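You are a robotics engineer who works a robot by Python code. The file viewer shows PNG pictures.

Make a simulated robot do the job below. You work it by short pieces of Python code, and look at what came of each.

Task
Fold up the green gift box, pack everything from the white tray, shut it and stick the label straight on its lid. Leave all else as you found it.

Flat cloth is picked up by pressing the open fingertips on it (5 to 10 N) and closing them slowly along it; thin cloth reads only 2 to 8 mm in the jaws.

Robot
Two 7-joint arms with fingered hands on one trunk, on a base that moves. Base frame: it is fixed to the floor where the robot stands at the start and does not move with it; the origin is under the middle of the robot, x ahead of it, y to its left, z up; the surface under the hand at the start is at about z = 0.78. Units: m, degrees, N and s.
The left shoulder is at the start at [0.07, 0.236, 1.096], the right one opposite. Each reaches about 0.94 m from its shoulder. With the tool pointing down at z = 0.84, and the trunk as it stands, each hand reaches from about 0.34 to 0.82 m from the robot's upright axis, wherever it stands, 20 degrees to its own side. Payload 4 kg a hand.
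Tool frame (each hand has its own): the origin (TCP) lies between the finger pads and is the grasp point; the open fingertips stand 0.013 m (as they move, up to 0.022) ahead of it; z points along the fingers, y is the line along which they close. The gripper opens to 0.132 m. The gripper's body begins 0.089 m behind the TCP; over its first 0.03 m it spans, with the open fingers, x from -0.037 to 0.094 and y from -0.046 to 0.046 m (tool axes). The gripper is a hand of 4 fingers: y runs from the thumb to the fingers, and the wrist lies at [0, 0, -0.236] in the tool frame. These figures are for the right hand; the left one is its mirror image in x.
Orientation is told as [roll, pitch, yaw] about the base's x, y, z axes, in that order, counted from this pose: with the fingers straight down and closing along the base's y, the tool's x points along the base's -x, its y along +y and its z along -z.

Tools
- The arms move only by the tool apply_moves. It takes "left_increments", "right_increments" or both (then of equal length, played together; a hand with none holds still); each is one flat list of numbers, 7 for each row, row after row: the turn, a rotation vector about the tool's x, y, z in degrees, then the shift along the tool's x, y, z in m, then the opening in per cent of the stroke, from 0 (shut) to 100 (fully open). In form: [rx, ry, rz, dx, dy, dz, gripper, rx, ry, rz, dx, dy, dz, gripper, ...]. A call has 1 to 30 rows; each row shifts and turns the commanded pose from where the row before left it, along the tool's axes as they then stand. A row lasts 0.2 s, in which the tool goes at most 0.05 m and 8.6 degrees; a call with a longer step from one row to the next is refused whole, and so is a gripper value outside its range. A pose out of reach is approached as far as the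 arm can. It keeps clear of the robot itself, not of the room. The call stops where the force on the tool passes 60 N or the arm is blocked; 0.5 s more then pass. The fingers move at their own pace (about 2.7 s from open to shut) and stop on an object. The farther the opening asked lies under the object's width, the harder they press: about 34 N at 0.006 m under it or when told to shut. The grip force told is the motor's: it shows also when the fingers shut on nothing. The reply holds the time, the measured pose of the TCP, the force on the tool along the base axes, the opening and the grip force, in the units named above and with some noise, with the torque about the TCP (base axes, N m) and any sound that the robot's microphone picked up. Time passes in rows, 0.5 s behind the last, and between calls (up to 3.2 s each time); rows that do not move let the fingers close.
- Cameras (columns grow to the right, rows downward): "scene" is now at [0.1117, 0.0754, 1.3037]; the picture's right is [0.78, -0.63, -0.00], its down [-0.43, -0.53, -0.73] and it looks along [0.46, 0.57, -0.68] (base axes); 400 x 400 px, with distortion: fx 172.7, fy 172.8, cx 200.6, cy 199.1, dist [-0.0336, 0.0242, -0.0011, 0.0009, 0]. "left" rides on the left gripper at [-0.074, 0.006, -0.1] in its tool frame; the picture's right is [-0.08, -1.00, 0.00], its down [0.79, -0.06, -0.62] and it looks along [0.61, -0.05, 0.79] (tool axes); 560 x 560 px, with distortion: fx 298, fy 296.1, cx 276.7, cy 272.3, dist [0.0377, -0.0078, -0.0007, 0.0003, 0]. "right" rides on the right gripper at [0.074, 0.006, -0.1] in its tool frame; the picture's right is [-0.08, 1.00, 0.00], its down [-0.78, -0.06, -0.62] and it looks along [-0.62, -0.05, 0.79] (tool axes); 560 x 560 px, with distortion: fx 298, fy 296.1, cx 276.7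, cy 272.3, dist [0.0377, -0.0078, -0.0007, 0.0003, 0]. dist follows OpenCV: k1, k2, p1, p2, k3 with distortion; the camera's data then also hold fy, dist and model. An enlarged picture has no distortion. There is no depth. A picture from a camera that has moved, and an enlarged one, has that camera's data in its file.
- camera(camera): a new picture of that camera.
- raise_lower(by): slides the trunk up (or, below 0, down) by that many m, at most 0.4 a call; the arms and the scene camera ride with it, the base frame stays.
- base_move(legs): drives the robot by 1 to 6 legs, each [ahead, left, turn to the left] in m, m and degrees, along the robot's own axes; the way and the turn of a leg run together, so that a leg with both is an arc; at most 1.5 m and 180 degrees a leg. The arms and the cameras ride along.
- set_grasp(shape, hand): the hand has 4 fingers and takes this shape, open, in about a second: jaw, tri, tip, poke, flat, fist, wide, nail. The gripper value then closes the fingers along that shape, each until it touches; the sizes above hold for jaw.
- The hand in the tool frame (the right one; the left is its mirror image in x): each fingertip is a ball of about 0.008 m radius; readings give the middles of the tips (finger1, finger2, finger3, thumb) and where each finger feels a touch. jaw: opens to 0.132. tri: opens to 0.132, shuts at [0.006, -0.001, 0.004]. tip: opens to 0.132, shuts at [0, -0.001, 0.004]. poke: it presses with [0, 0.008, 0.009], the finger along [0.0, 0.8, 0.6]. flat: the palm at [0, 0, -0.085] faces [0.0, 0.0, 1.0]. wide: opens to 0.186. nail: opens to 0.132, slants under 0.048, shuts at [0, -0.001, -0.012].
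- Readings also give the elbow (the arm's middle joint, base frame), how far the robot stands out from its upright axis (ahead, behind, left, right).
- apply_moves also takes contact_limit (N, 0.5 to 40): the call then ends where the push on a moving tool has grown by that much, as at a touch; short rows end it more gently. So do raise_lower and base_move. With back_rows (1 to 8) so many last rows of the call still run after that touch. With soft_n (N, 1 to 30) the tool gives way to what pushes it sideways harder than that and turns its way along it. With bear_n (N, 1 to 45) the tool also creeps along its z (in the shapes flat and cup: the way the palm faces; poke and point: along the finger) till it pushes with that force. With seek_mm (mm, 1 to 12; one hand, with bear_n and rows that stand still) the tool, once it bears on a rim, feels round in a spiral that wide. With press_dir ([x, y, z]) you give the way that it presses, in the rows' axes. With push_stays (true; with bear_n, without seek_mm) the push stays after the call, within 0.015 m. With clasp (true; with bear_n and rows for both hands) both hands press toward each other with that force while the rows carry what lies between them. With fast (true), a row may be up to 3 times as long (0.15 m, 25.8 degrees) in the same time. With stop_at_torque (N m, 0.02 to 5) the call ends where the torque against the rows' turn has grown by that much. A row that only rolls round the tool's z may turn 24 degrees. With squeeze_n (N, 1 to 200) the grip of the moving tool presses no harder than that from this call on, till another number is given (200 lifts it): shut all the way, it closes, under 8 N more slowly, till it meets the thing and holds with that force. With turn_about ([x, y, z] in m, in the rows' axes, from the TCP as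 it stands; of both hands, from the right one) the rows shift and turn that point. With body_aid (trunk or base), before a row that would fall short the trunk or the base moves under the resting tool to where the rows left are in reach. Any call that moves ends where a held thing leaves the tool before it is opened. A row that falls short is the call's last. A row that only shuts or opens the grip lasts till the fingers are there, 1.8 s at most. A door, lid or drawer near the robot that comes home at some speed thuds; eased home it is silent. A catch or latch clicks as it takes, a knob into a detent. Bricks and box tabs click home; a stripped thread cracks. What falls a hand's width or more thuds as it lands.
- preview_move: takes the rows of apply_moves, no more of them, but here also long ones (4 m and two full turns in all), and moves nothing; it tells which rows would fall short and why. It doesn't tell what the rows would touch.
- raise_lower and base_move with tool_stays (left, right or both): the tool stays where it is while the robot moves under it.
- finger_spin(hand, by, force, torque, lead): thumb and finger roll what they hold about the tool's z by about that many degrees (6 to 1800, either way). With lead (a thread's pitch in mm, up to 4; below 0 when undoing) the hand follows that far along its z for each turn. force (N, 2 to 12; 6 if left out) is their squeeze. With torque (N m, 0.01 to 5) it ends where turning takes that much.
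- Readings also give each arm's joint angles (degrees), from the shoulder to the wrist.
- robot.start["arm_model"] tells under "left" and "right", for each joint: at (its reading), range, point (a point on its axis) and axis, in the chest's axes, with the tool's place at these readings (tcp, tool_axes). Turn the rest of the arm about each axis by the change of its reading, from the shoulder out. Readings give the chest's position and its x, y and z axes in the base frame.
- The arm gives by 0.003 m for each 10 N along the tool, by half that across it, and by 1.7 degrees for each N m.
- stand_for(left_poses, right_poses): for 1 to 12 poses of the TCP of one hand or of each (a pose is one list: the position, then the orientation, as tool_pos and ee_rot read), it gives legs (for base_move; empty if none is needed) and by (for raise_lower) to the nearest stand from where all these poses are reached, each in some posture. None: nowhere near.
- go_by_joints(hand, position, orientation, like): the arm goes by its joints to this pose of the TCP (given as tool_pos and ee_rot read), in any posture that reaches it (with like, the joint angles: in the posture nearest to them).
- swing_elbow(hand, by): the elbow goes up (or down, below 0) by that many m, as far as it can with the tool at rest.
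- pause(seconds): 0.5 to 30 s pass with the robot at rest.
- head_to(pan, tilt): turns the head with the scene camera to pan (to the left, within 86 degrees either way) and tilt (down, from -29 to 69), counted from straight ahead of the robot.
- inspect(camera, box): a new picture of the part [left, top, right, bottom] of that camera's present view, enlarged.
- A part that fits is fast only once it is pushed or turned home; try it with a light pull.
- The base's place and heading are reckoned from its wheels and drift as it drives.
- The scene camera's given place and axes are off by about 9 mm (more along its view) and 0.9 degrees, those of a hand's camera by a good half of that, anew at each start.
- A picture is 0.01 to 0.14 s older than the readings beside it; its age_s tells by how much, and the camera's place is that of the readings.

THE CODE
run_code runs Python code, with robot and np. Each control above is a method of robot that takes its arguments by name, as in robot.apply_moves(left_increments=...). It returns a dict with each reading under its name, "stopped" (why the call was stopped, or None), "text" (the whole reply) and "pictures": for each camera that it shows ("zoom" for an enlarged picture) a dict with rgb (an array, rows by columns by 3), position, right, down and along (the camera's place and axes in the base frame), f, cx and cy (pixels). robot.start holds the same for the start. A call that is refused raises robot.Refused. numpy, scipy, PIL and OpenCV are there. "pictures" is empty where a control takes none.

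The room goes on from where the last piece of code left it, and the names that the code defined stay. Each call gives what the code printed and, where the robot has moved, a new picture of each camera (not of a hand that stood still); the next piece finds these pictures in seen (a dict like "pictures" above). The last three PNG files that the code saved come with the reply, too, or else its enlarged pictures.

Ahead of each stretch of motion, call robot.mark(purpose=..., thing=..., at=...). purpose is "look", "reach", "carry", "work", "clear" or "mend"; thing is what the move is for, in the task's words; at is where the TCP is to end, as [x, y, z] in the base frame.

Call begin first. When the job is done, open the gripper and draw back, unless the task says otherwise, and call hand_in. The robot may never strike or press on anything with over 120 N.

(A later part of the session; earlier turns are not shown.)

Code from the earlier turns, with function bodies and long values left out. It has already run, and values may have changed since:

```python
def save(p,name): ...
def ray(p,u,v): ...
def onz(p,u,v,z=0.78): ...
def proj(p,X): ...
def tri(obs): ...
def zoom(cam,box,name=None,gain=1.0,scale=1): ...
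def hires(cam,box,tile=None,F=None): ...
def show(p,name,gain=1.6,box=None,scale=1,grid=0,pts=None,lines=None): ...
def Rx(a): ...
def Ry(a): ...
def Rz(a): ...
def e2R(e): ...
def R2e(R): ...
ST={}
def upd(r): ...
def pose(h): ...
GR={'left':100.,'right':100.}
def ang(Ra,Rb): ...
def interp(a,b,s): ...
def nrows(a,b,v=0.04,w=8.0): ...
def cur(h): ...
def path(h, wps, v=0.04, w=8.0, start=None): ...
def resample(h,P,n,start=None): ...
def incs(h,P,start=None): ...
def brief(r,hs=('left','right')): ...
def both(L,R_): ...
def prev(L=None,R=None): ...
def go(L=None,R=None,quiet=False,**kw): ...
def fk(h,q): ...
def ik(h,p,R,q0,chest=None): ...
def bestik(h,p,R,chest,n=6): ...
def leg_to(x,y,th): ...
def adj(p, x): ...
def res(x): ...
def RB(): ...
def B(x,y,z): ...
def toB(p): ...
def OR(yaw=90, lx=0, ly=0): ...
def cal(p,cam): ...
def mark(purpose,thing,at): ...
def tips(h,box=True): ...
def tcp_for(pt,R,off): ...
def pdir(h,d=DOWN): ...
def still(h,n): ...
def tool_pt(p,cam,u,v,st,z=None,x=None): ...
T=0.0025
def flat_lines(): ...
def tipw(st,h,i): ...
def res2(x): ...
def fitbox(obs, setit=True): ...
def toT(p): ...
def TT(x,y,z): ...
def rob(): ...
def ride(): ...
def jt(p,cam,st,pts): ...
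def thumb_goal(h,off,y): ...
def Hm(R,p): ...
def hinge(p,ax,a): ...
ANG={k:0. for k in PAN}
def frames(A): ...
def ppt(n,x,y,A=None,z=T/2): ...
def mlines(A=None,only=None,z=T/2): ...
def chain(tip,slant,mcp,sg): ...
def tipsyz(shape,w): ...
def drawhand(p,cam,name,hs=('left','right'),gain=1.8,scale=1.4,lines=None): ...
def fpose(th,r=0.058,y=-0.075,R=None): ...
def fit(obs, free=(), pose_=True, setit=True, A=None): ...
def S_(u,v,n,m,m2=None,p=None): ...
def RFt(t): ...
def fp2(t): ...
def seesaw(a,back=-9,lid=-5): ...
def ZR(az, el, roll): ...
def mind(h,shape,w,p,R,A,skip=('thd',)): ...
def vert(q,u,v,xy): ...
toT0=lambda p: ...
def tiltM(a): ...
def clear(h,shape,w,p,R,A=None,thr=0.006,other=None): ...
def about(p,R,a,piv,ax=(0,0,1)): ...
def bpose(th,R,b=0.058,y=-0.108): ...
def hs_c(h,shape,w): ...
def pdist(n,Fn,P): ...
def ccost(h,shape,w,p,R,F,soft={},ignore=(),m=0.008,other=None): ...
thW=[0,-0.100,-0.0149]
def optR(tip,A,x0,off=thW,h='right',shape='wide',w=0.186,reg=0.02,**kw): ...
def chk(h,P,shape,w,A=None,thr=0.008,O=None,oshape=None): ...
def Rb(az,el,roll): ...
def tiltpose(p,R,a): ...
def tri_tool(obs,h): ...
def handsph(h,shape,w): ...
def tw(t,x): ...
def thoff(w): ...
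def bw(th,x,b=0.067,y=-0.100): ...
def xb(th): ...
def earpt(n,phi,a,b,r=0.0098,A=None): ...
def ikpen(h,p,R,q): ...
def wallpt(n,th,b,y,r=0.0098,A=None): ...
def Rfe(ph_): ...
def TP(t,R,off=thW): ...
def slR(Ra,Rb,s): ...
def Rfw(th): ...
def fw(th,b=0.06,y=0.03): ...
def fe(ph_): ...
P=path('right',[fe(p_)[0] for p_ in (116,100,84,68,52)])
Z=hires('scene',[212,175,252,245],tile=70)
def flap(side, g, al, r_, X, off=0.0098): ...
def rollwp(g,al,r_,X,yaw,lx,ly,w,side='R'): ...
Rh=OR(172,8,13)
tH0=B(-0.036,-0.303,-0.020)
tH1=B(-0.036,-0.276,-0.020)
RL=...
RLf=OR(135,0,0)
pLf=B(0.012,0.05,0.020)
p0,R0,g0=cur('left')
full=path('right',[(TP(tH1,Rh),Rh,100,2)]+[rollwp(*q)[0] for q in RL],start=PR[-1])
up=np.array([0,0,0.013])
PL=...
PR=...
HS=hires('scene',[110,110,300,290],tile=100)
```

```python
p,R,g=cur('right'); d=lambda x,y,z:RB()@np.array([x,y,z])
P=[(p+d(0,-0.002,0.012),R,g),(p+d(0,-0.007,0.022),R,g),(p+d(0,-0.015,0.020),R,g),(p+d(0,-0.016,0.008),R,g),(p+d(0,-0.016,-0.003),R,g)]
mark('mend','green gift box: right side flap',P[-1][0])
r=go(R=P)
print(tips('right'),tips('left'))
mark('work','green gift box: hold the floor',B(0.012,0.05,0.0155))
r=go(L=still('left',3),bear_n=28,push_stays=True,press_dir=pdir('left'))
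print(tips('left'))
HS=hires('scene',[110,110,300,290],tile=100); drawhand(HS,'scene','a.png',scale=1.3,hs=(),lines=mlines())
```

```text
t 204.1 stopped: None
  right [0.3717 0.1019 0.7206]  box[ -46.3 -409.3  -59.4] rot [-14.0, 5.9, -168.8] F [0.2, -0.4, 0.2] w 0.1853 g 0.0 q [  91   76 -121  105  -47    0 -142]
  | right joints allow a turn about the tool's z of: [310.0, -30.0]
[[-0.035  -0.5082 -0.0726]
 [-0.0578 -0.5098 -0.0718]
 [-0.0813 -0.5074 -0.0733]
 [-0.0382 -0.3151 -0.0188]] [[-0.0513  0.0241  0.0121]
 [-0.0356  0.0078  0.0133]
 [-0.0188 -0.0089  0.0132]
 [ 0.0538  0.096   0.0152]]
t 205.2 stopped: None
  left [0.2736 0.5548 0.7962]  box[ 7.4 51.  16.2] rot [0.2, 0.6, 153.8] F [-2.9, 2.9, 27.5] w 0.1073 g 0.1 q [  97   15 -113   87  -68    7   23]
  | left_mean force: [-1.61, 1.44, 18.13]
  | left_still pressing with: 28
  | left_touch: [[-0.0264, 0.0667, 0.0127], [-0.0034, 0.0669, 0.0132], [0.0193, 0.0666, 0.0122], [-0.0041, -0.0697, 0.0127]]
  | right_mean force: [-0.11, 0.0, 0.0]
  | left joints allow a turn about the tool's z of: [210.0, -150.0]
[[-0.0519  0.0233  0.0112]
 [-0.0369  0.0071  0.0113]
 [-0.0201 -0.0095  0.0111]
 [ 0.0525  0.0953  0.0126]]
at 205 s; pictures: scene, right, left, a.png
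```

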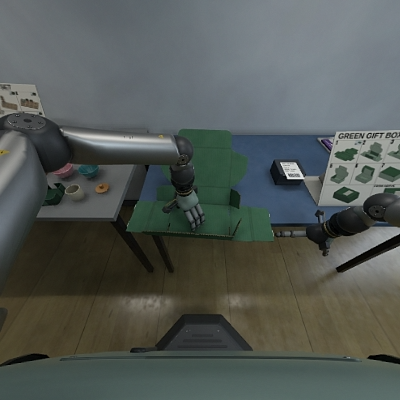

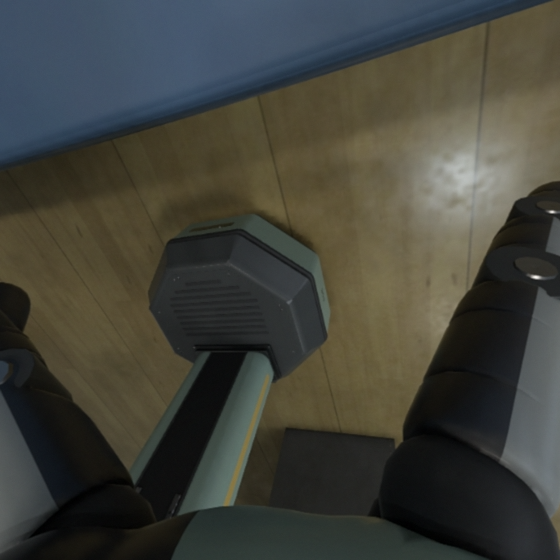

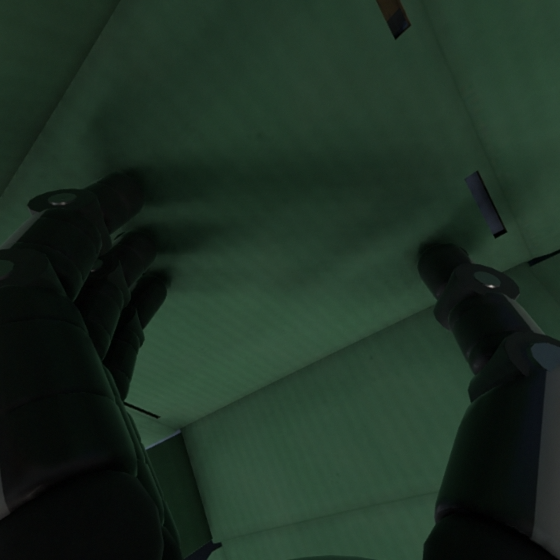

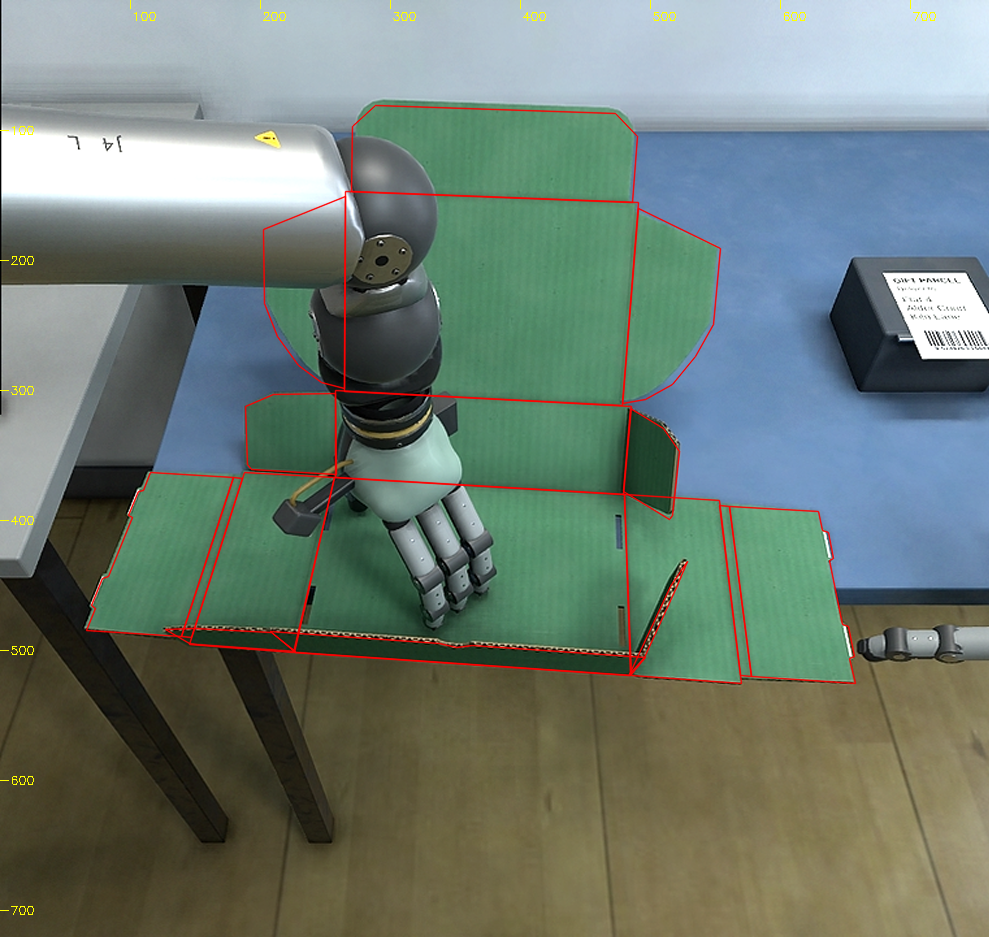

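```python
print(ST['right_fingertips'])
def flap(side,g,al,r_,X,off=0.0115):
    sy=1 if side=='L' else -1; Ax=dict(ANG); Ax.update({'out'+side:g,'sp'+side:al/2,'in'+side:al/2})
    return B(*ppt('in'+side,X,sy*(0.2115+r_),Ax,z=-off)),Ax
P=path('right',[(TP(B(-0.037,-0.295,-0.022),Rh),Rh,100,1),(TP(B(-0.036,-0.278,-0.021),Rh),Rh,100,1)]+[rollwp(*q)[0] for q in RL[:9]])
mark('work','green gift box: right side wall',P[-1][0])
r=go(R=P)
print(tips('right'),tips('left'))
HS=hires('scene',[150,130,290,260],tile=80); Ax=dict(ANG,outR=80,efR=82,ebR=82); drawhand(HS,'scene','a.png',scale=1.3,hs=(),lines=mlines(Ax))
```

```text
[[0.0229, 0.0974, -0.0082], [0.0007, 0.1011, -0.0123], [-0.0229, 0.1017, -0.0134], [-0.0004, -0.1015, -0.0168]]
t 208.6 stopped: None
  right [0.3345 0.2684 0.893 ]  box[ -27.6 -239.7  113. ] rot [-15.1, 7.4, -163.3] F [0.4, -0.5, 0.1] w 0.1316 g 0.1 q [ 107   60 -109  121  -66    5 -114]
  | left_still pressing with: 28
  | left_touch: [[-0.0248, 0.0655, 0.0132], [-0.0031, 0.0666, 0.0128], -, [-0.0032, -0.0704, 0.0133]]
  | right_touch: [-, -, -, [-0.0069, -0.0963, 0.0032]]
  | right joints allow a turn about the tool's z of: [280.0, -60.0]
[[-0.0045 -0.311   0.0925]
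 [-0.0275 -0.3105  0.0892]
 [-0.0499 -0.3092  0.086 ]
 [-0.0276 -0.1571  0.1373]] [[-0.0519  0.023   0.0114]
 [-0.0369  0.0068  0.0115]
 [-0.0201 -0.0098  0.0112]
 [ 0.0525  0.095   0.0128]]
at 209 s; pictures: scene, right, a.png
```

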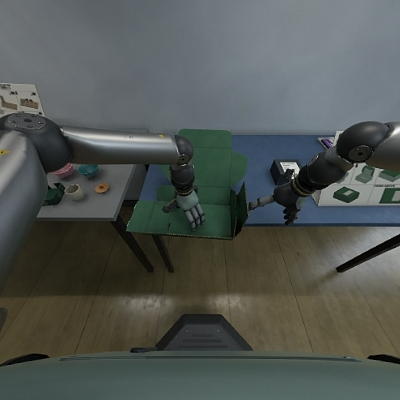

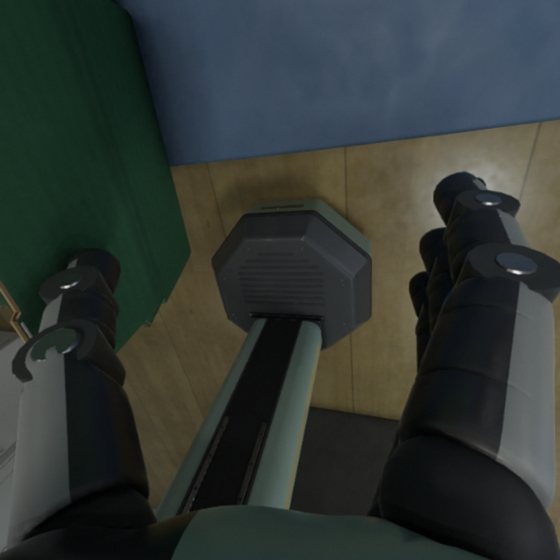

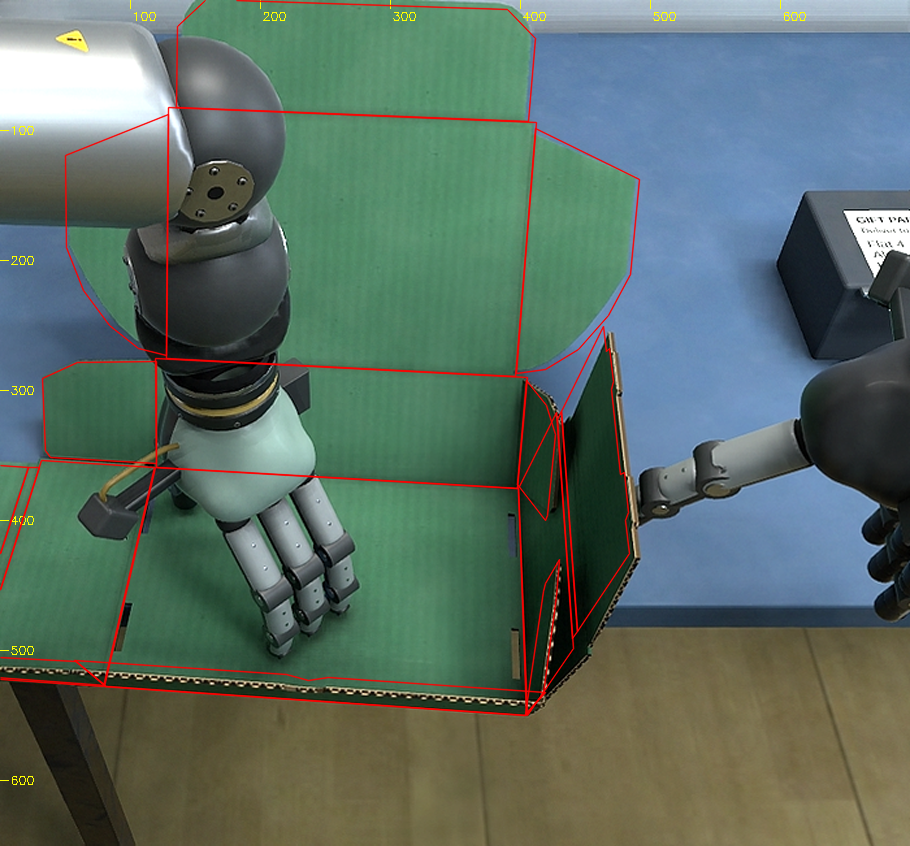

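```python
print(ST['right_fingertips'],ST['left_fingertips'],ST.get('left_opening'))
print([k_ for k_ in ST if 'right' in k_])
Z=hires('scene',[205,170,265,245],tile=75)
drawhand(Z,'scene','a.png',scale=2.4,hs=(),lines=[])
C=robot.camera(camera='left')['pictures']['left']; show(C,'b.png',2.2,scale=1.6)
```

```text
[[0.0229, 0.0741, 0.0045], [-0.0003, 0.0745, 0.0047], [-0.023, 0.0741, 0.0051], [0.0, -0.0861, -0.0022]] [[-0.0224, 0.0615, 0.005], [-0.0003, 0.0623, 0.0051], [0.0233, 0.0622, 0.0056], [0.0004, -0.0633, 0.0034]] None
['right_tool_pos', 'right_ee_rot', 'right_force', 'right_wrist_torque', 'right_width', 'right_grasp_force', 'right_shape', 'right_fingertips', 'right_joint angles', 'right_elbow', "right joints allow a turn about the tool's z of", 'right_mean force', 'right_touch', 'stopped in row 3 (right hand)', 'right_still pressing with', 'stopped in row 2 (right hand)', 'right hand out of reach, approached as far as the arm can']
at 209 s; pictures: a.png, b.png
```

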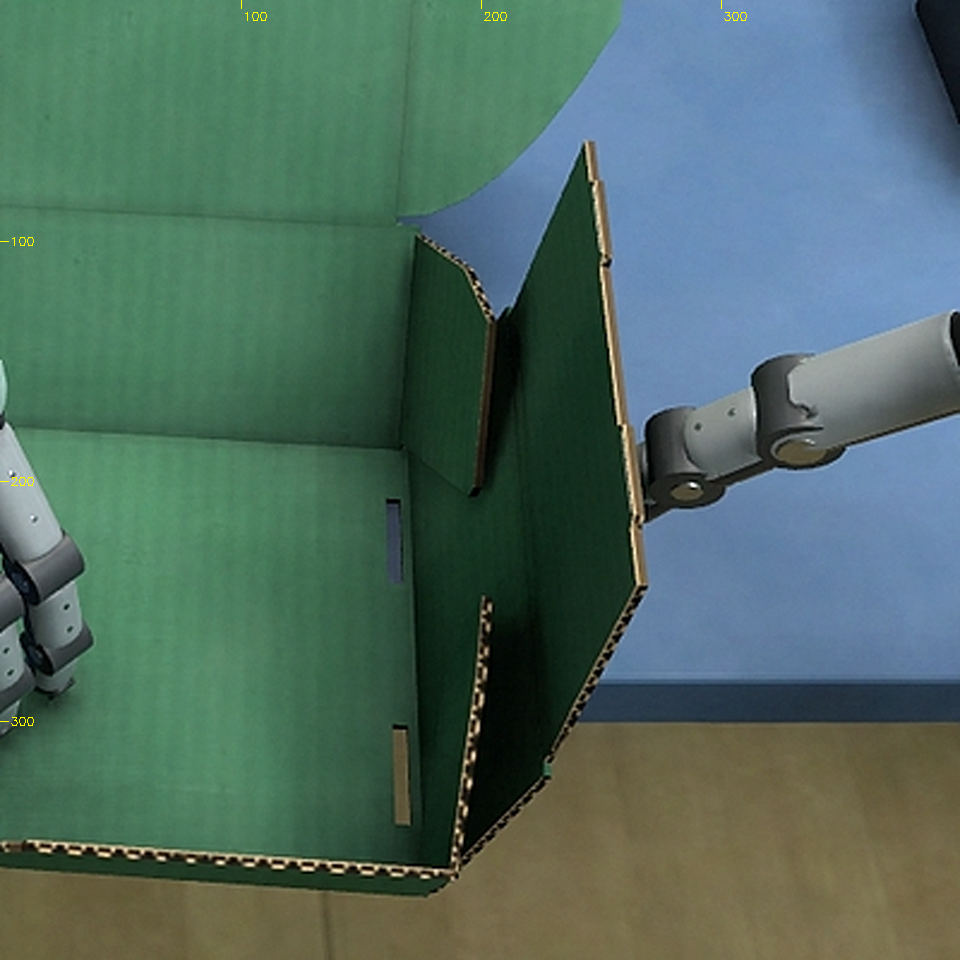

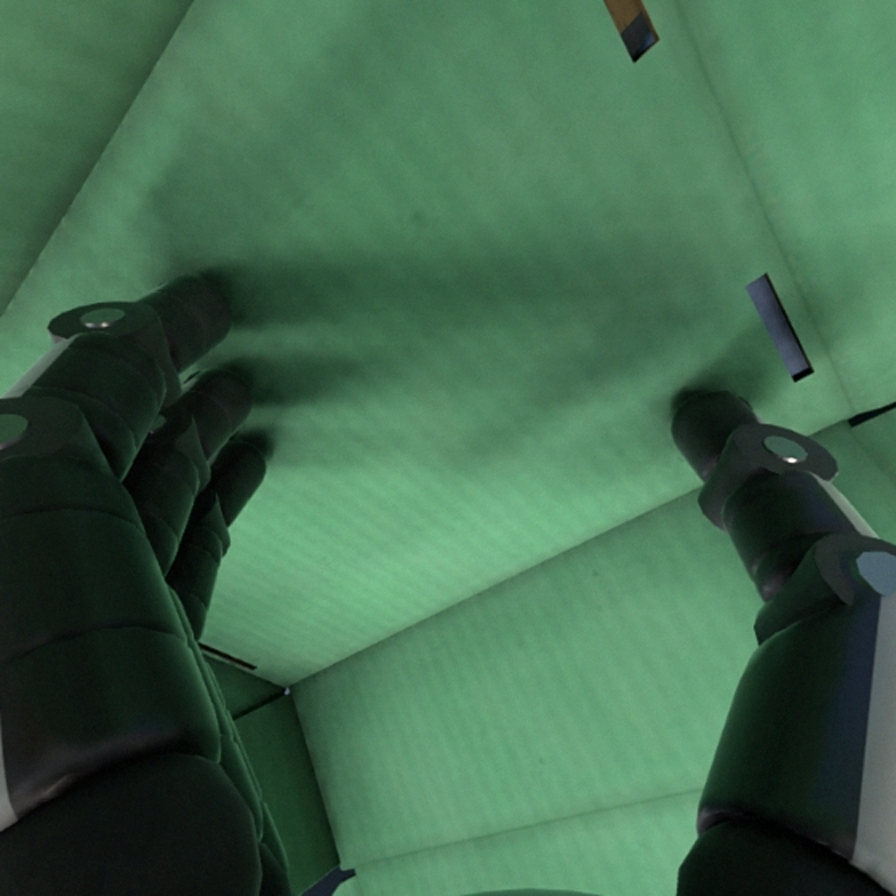

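```python
c=robot.camera(camera='right'); print([k_ for k_ in c]); print(c['text'][:600])
k=2.4
ob=[S_(590,143,'inR',(0.0775,-0.285,T/2),p=Z),S_(643,587,'inR',(-0.0775,-0.285,T/2),p=Z),S_(548,778,'outR',(-0.0836,-0.2037,T/2),p=Z),S_(508,309,'outR',(0.0836,-0.2037,T/2),p=Z),
S_(419,235,'ebR',(0.158,-0.123,T/2),p=Z),S_(468,269,'ebR',(0.154,-0.1765,T/2),p=Z),S_(492,320,'ebR',(0.142,-0.201,T/2),p=Z),S_(476,493,'ebR',(0.088,-0.2,T/2),p=Z),S_(402,449,'floor',(0.0836,-0.124),p=Z),
S_(486,598,'efR',(-0.142,-0.201,T/2),p=Z),S_(455,876,'front',(-0.16,-0.1235,T/2),p=Z),S_(428,895,'floor',(-0.0836,-0.124,0),p=Z)]
ANG.update(outR=75,spR=3,inR=3,efR=80,ebR=78)
fit(ob,free=['front','back','ebR','efR','outR','spR'],pose_=False)
drawhand(Z,'scene','a.png',scale=2.4,hs=('right',),lines=mlines())
```

```text
['stopped', 'text', 'taken', 'pictures']
taken
moved [-0.  0.] turned -0.0 table [  18. -274.] -4.2 {'front': 67.0, 'back': 51.4, 'ebR': 79.0, 'efR': 83.0, 'outR': 72.7, 'spR': 7.9} res [2.7, 1.3, 1.9, 1.8, 1.1, 0.4, 0.3, 0.2, 1.8, 0.2, 1.0, 2.0]
at 209 s; pictures: a.png
```

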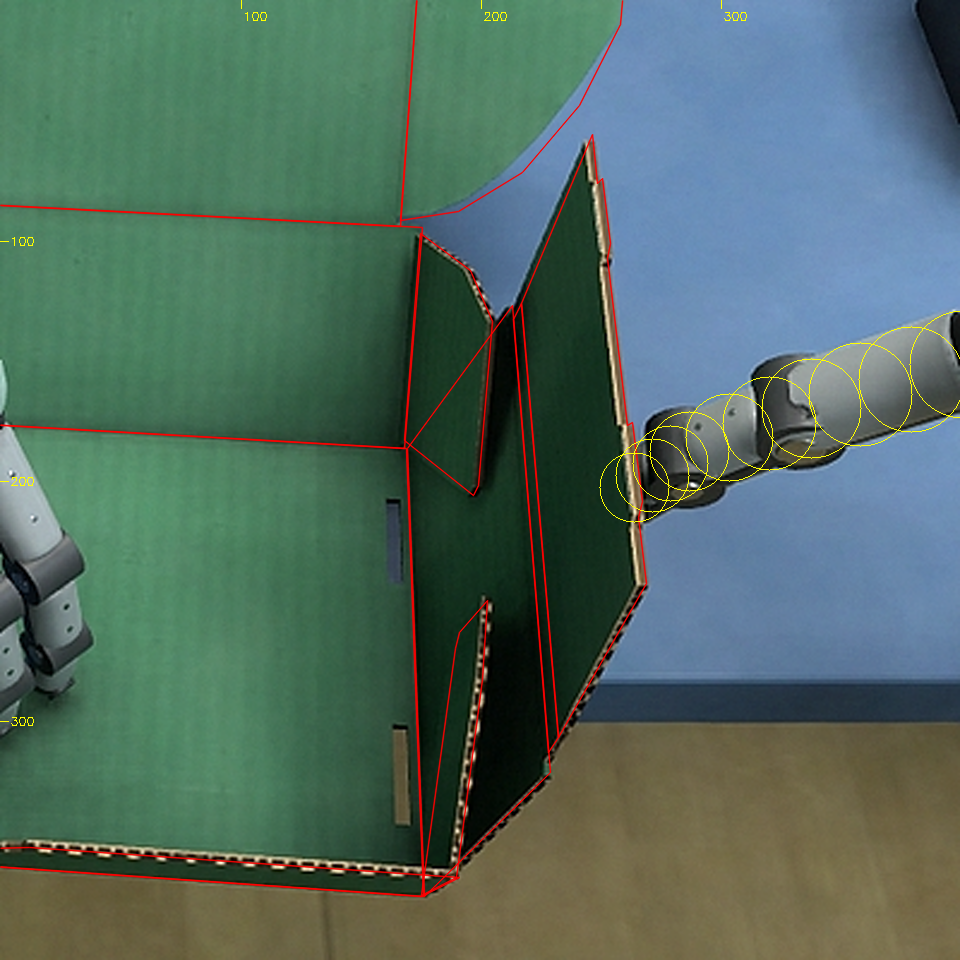

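```python
seg=[(84,8,.049,-.02,179,10,16,.121),(91,14,.049,-.01,180,12,18,.11),(92,26,.049,0.0,180,14,20,.10)]
P=path('right',[rollwp(*q)[0] for q in seg])
for q in seg: print(np.round(toB(rollwp(*q)[2])*1000))
mark('work','green gift box: right side wall',P[-1][0])
r=go(R=P)
print(ST['right_fingertips'],tips('right'))
Z=hires('scene',[195,165,270,240],tile=75)
drawhand(Z,'scene','a.png',scale=2.4,hs=(),lines=[])
```

```text
[ -20. -144.  137.]
[ -10. -122.  139.]
[  -0. -108.  137.]
t 210.3 stopped: None
  right [0.339  0.3487 0.8996]  box[   2.6 -165.2  119.6] rot [-19.9, 14.3, -161.2] F [0.5, -1.7, -0.8] w 0.1079 g 0.1 q [ 105   53 -107  120  -58   -1 -112]
  | left_still pressing with: 28
  | left_touch: [[-0.0246, 0.0656, 0.0131], [-0.0019, 0.0665, 0.0132], -, [-0.0032, -0.0696, 0.013]]
  | right_touch: [-, -, -, [-0.0059, -0.0672, 0.0136]]
  | right joints allow a turn about the tool's z of: [280.0, -60.0]
[[0.0222, 0.0616, 0.0067], [0.0004, 0.06, 0.0063], [-0.0228, 0.0599, 0.0058], [-0.0002, -0.0608, 0.0041]] [[ 0.0308 -0.2209  0.0987]
 [ 0.0095 -0.2195  0.0942]
 [-0.0131 -0.2195  0.0889]
 [-0.0016 -0.1066  0.1359]]
at 210 s; pictures: scene, right, a.png
```

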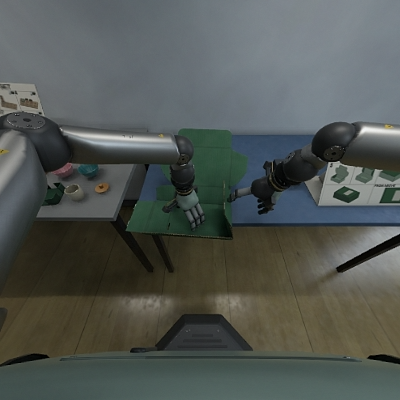

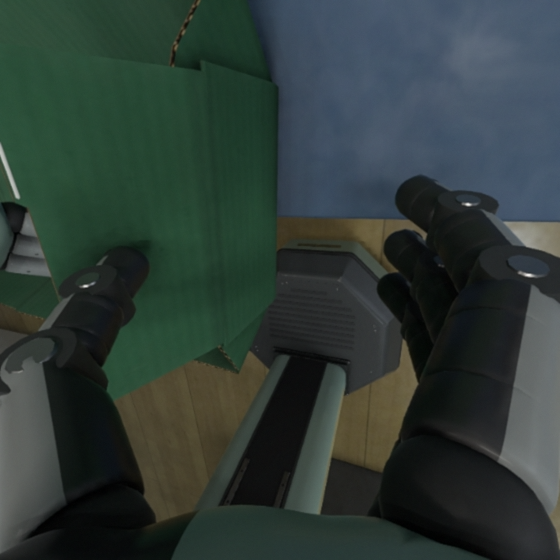

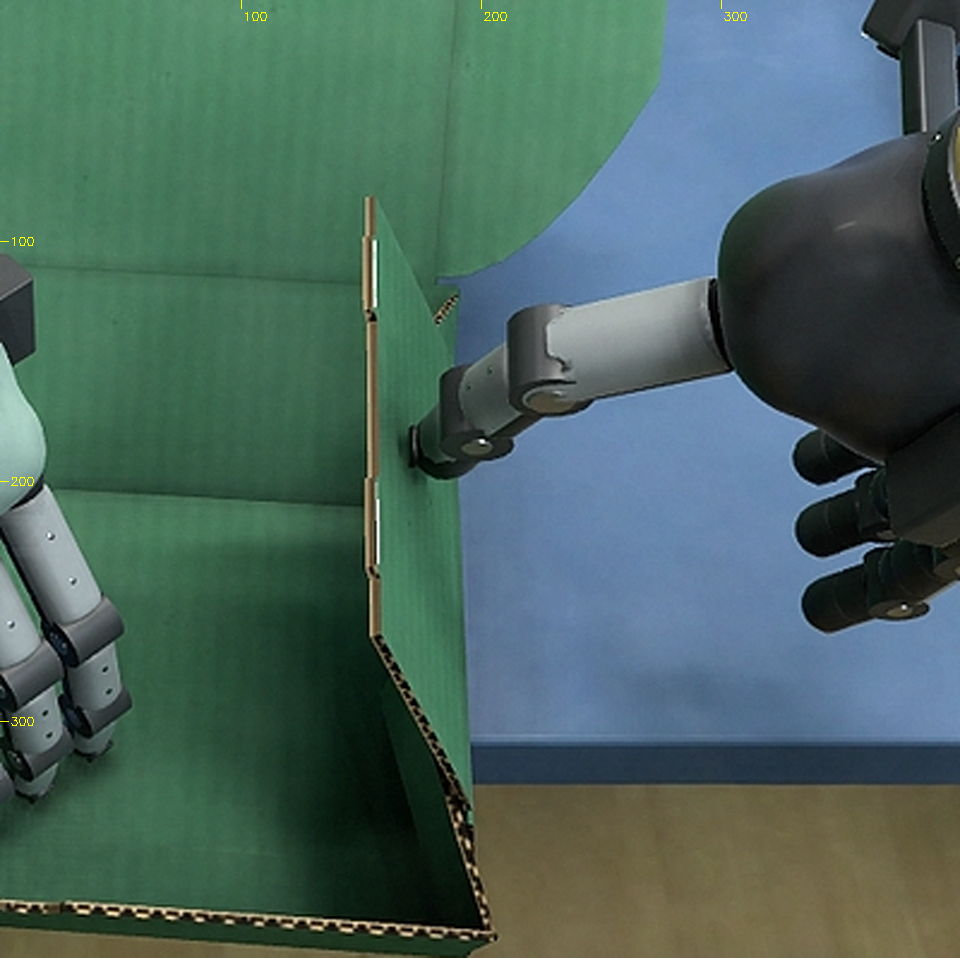

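```python
C=seen['right']
ANG.update(outR=93,spR=10,inR=10,efR=98,ebR=98)
ob=[S_(370,198,'inR',(0.0775,-0.285,T/2),p=Z),S_(376,636,'inR',(-0.0775,-0.285,T/2),p=Z),S_(494,937,'front',(-0.16,-0.1235,T/2),p=Z),S_(457,289,'back',(0.16,-0.1235,T/2),p=Z),S_(436,322,'ebR',(0.158,-0.123,T/2),(0.154,-0.1765,T/2),p=Z),
(C,'right',(202,61),'outR',(0.0836,-0.2037,0)),(C,'right',(277,83),'outR',(0.0836,-0.1245,0)),(C,'right',(277,300),'outR',(-0.0836,-0.1245,0)),(C,'right',(222,346),'outR',(-0.0836,-0.2037,0)),(C,'right',(174,66),'ebR',(0.158,-0.123,T/2),(0.154,-0.1765,T/2)),(C,'right',(236,370),'front',(-0.16,-0.1235,0))]
fit(ob,free=['front','back','ebR','outR','spR'],pose_=False)
drawhand(Z,'scene','a.png',scale=2.4,hs=(),lines=mlines())
drawhand(C,'right','b.png',scale=1.8,hs=(),lines=mlines(only=['outR','spR','inR','ebR','efR','front','back']))
```

```text
moved [-0.  0.] turned -0.0 table [  18. -274.] -4.2 {'front': 67.2, 'back': 56.3, 'ebR': 105.6, 'outR': 94.7, 'spR': 11.1} res [2.2, 0.8, 1.0, 1.8, 1.8, 2.7, 2.0, 6.6, 2.1, 1.3, 0.7]
at 210 s; pictures: a.png, b.png
```

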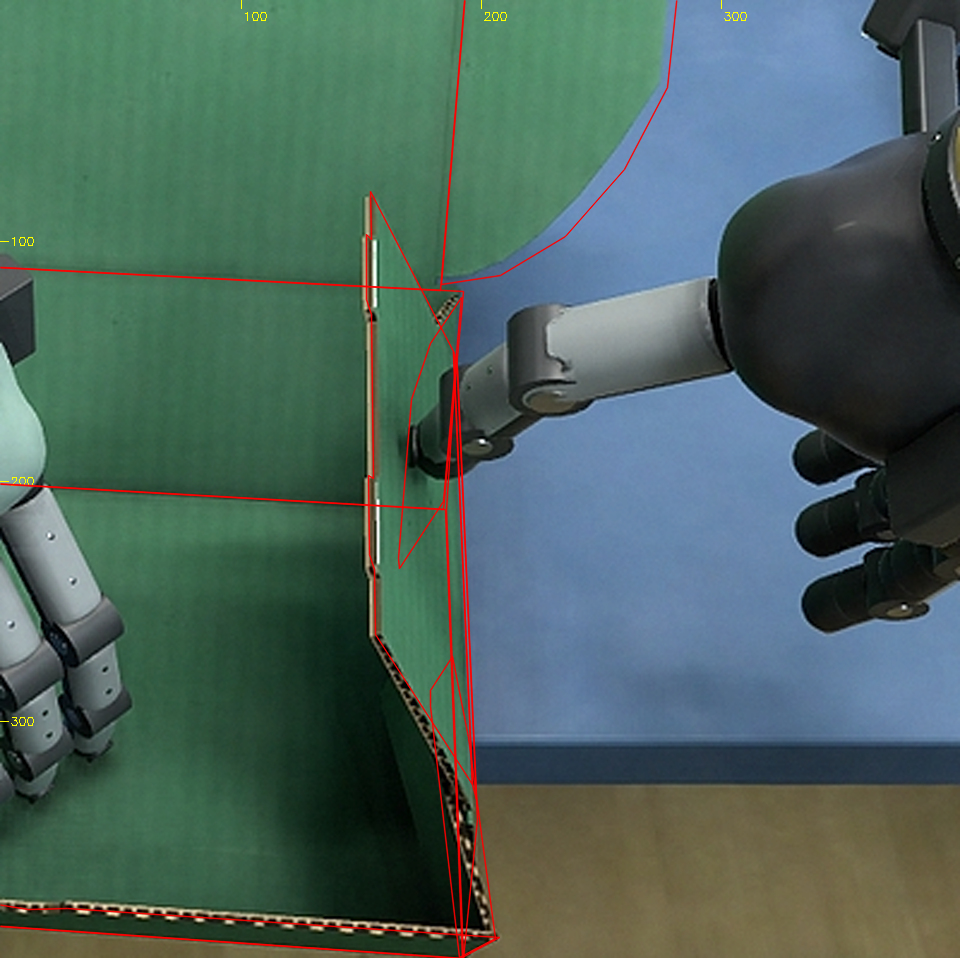

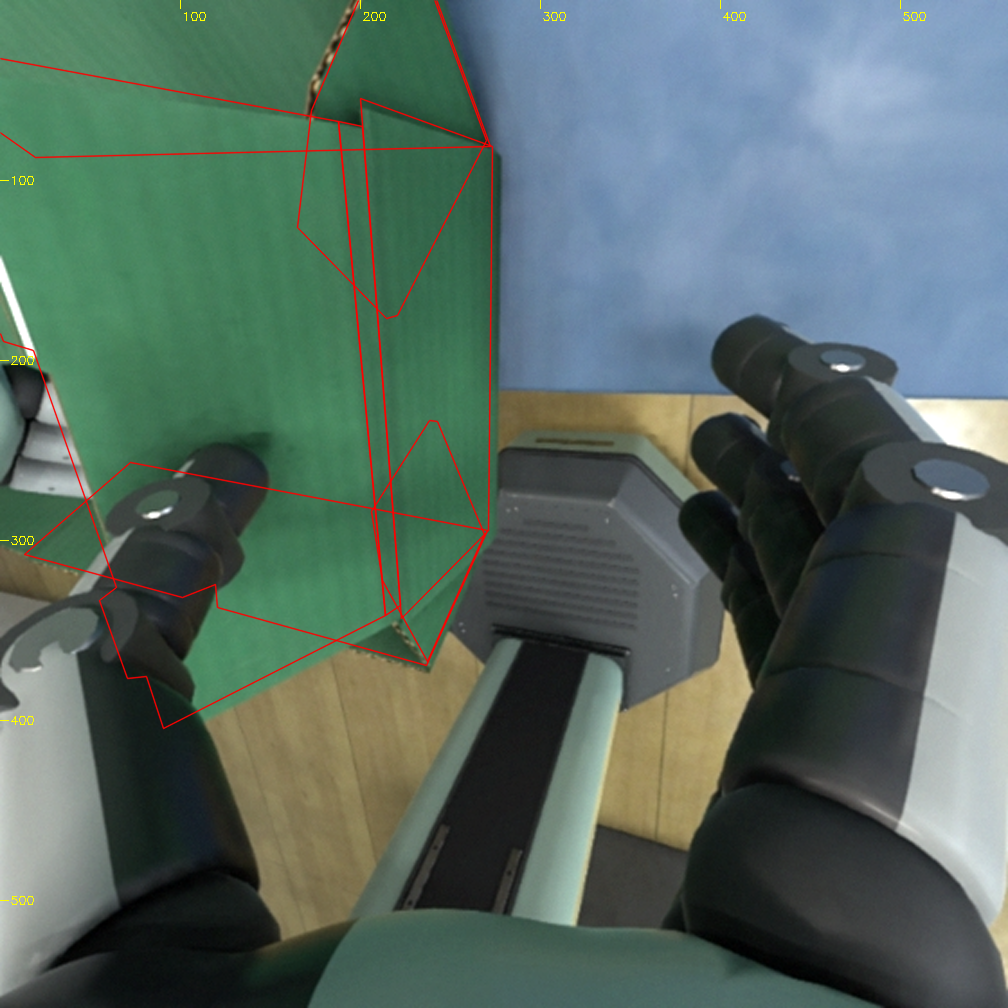

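```python
pl,Rl=pose('left')
seg=[(92,38,.050,.006,180,15,21,.09),(91,50,.051,.011,180,16,23,.08),(90,62,.052,.015,180,17,25,.07),(90,74,.052,.018,180,17,27,.062),(90,86,.052,.018,180,17,27,.06),(90,100,.052,.018,180,17,22,.062)]
for q in seg:
    wp,Ax,t=rollwp(*q); f_=tipsyz('wide',q[-1])[0]
    print(q[:2],np.round(toB(t)*1000),'fing',np.round(toB(wp[0]+wp[1]@np.array([0,f_[0],f_[1]]))*1000),clear('right','wide',q[-1],wp[0],wp[1],dict(Ax,back=84),0.008,('left','wide',0.107,pl,Rl)),clear('left','wide',0.107,pl,Rl,Ax,0.012))
```

```text
(92, 38) [  6. -97. 134.] fing [  16. -197.   96.] ['inR~thd 2'] ['floor~thd 0', 'table~thd 3']
(91, 50) [ 11. -88. 129.] fing [  22. -178.   92.] ['inR~thd 2'] ['floor~thd 0', 'table~thd 3']
(90, 62) [ 15. -81. 123.] fing [  26. -160.   86.] ['inR~thd 2'] ['floor~thd 0', 'table~thd 3']
(90, 74) [ 18. -73. 113.] fing [  29. -144.   78.] ['inR~thd 2'] ['floor~thd 0', 'table~thd 3']
(90, 86) [ 18. -68. 103.] fing [  29. -137.   68.] ['outR~f1d 3', 'spR~f1d 6', 'inR~thd 2'] ['floor~thd 0', 'table~thd 3']
(90, 100) [ 18. -65.  89.] fing [  27. -139.   59.] ['outR~f1d 5', 'inR~thd 2'] ['floor~thd 0', 'table~thd 3']
at 210 s; pictures: none, as the robot has not moved
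```

```python
P=path('right',[rollwp(*q)[0] for q in seg[:3]])
mark('work','green gift box: right side wall',P[-1][0])
r=go(R=P,contact_limit=8)
print(ST['right_fingertips'],tips('right'))
Z=hires('scene',[195,165,270,240],tile=75)
ANG.update(outR=91,spR=31,inR=31)
drawhand(Z,'scene','a.png',scale=2.4,hs=(),lines=[])
C=seen['right']; show(C,'b.png',1.8,scale=1.8)
```

```text
t 212.8 stopped: None
  right [0.3428 0.3947 0.8903]  box[  21.1 -122.9  110.3] rot [-25.6, 16.8, -161.2] F [0.0, -2.1, 1.5] w 0.0582 g 0.1 q [ 102   50 -108  117  -49   -4 -114]
  | left_still pressing with: 28
  | left_touch: [[-0.0255, 0.0665, 0.0133], [-0.0029, 0.0657, 0.0131], -, [-0.0024, -0.0697, 0.0133]]
  | right_touch: [-, -, -, [-0.0062, -0.0408, 0.013]]
  | right joints allow a turn about the tool's z of: [290.0, -60.0]
[[0.023, 0.0377, 0.0054], [-0.0005, 0.037, 0.0043], [-0.0226, 0.0379, 0.0054], [-0.0001, -0.0372, 0.0028]] [[ 0.0492 -0.1546  0.0967]
 [ 0.0263 -0.1544  0.0911]
 [ 0.0056 -0.1547  0.0834]
 [ 0.0171 -0.0882  0.1232]]
at 213 s; pictures: scene, right, a.png, b.png
```

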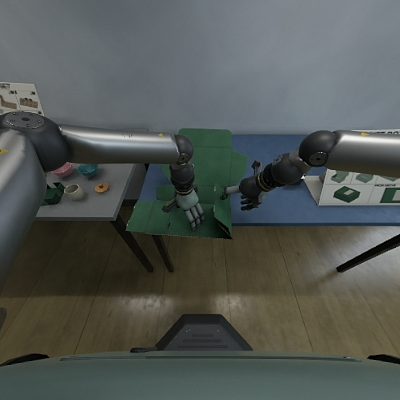

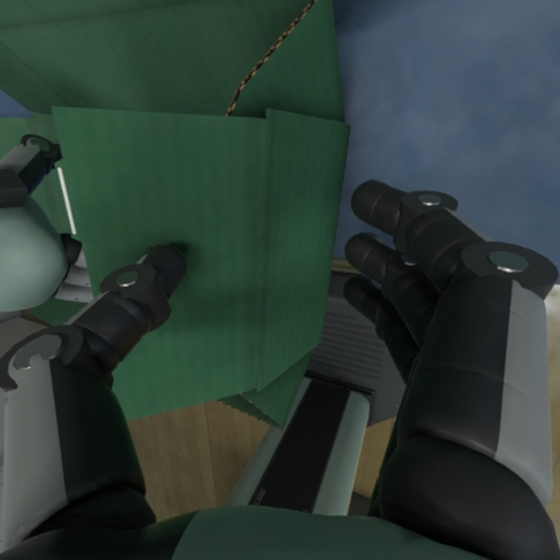

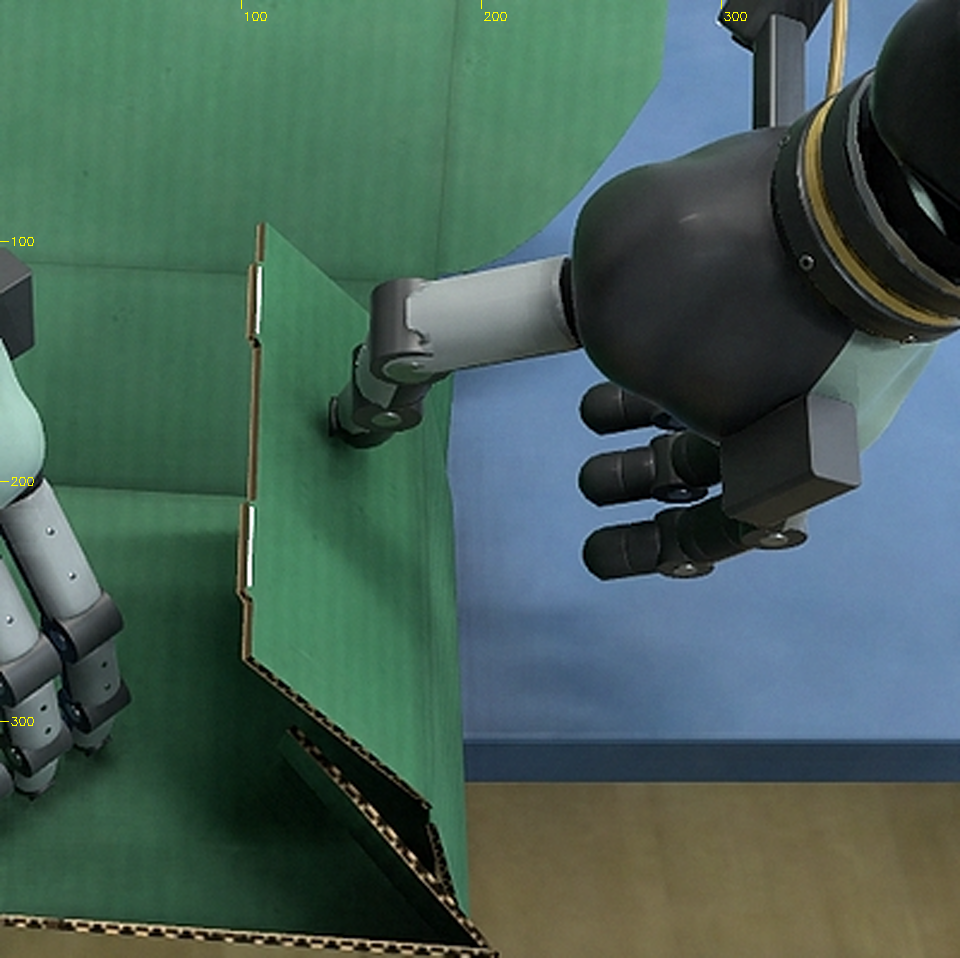

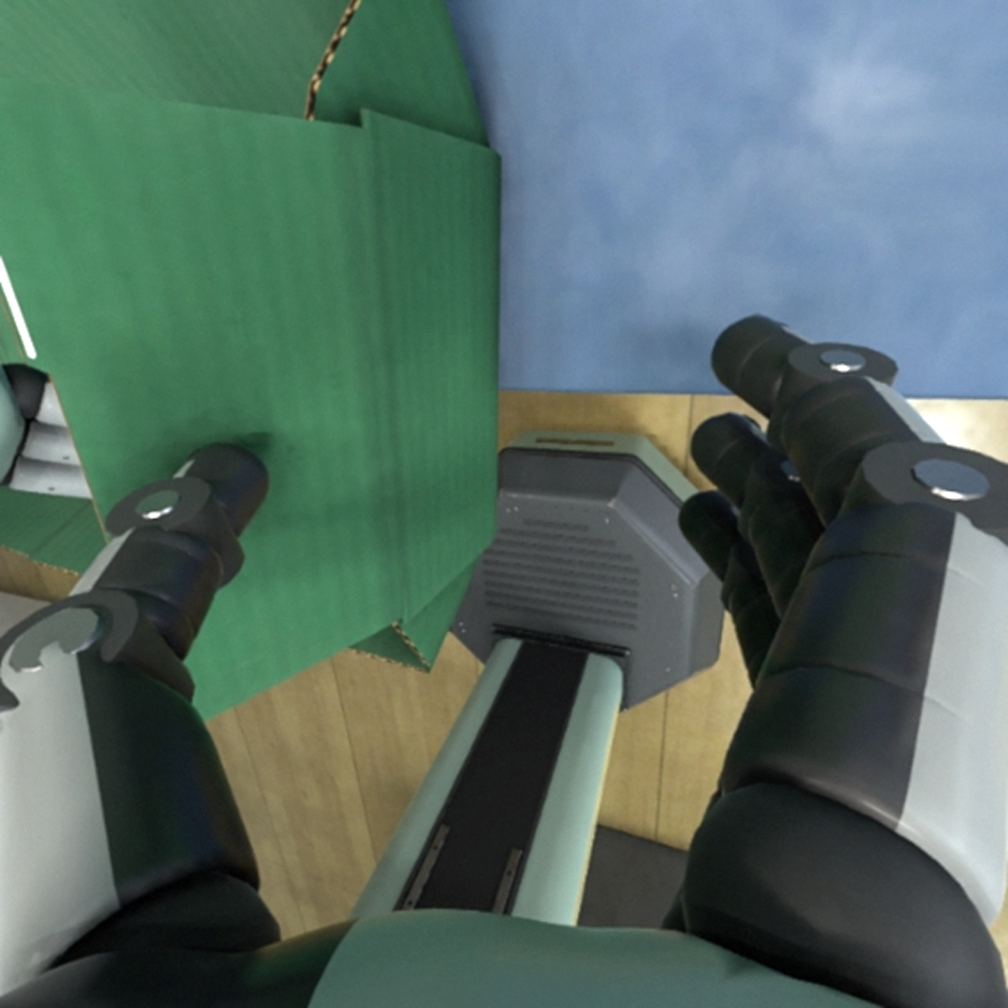

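```python
C=seen['right']
ANG.update(outR=98,spR=22,inR=22,efR=118,ebR=112)
ob=[S_(262,224,'inR',(0.0775,-0.285,T/2),p=Z),S_(247,659,'inR',(-0.0775,-0.285,T/2),p=Z),S_(497,953,'front',(-0.16,-0.1235,T/2),p=Z),S_(432,823,'outR',(-0.0836,-0.2037,T/2),p=Z),S_(292,731,'efR',(-0.142,-0.201,T/2),p=Z),
(C,'right',(53,107),'inR',(0.0775,-0.285,0)),(C,'right',(266,109),'outR',(0.0836,-0.2037,0)),(C,'right',(349,125),'outR',(0.0836,-0.1245,0)),(C,'right',(259,390),'outR',(-0.0836,-0.2037,0)),(C,'right',(240,88),'ebR',(0.154,-0.1765,T/2)),(C,'right',(312,3),'ebR',(0.158,-0.123,T/2),(0.154,-0.1765,T/2)),(C,'right',(280,425),'front',(-0.16,-0.1235,0))]
fit(ob,free=['front','back','ebR','efR','outR','spR'],pose_=False)
drawhand(Z,'scene','a.png',scale=2.4,hs=(),lines=mlines())
drawhand(C,'right','b.png',scale=1.8,hs=(),lines=mlines(only=['outR','spR','inR','ebR','efR','front','back']))
print(GR)
```

```text
moved [-0.  0.] turned -0.0 table [  18. -274.] -4.2 {'front': 63.9, 'back': 52.7, 'ebR': 120.3, 'efR': 134.4, 'outR': 103.4, 'spR': 8.0} res [1.9, 1.0, 0.6, 1.6, 0.3, 2.6, 2.1, 1.4, 1.2, 0.1, 0.3, 3.1]
{'left': 57.5, 'right': 37.63440860215054}
at 213 s; pictures: a.png, b.png
```

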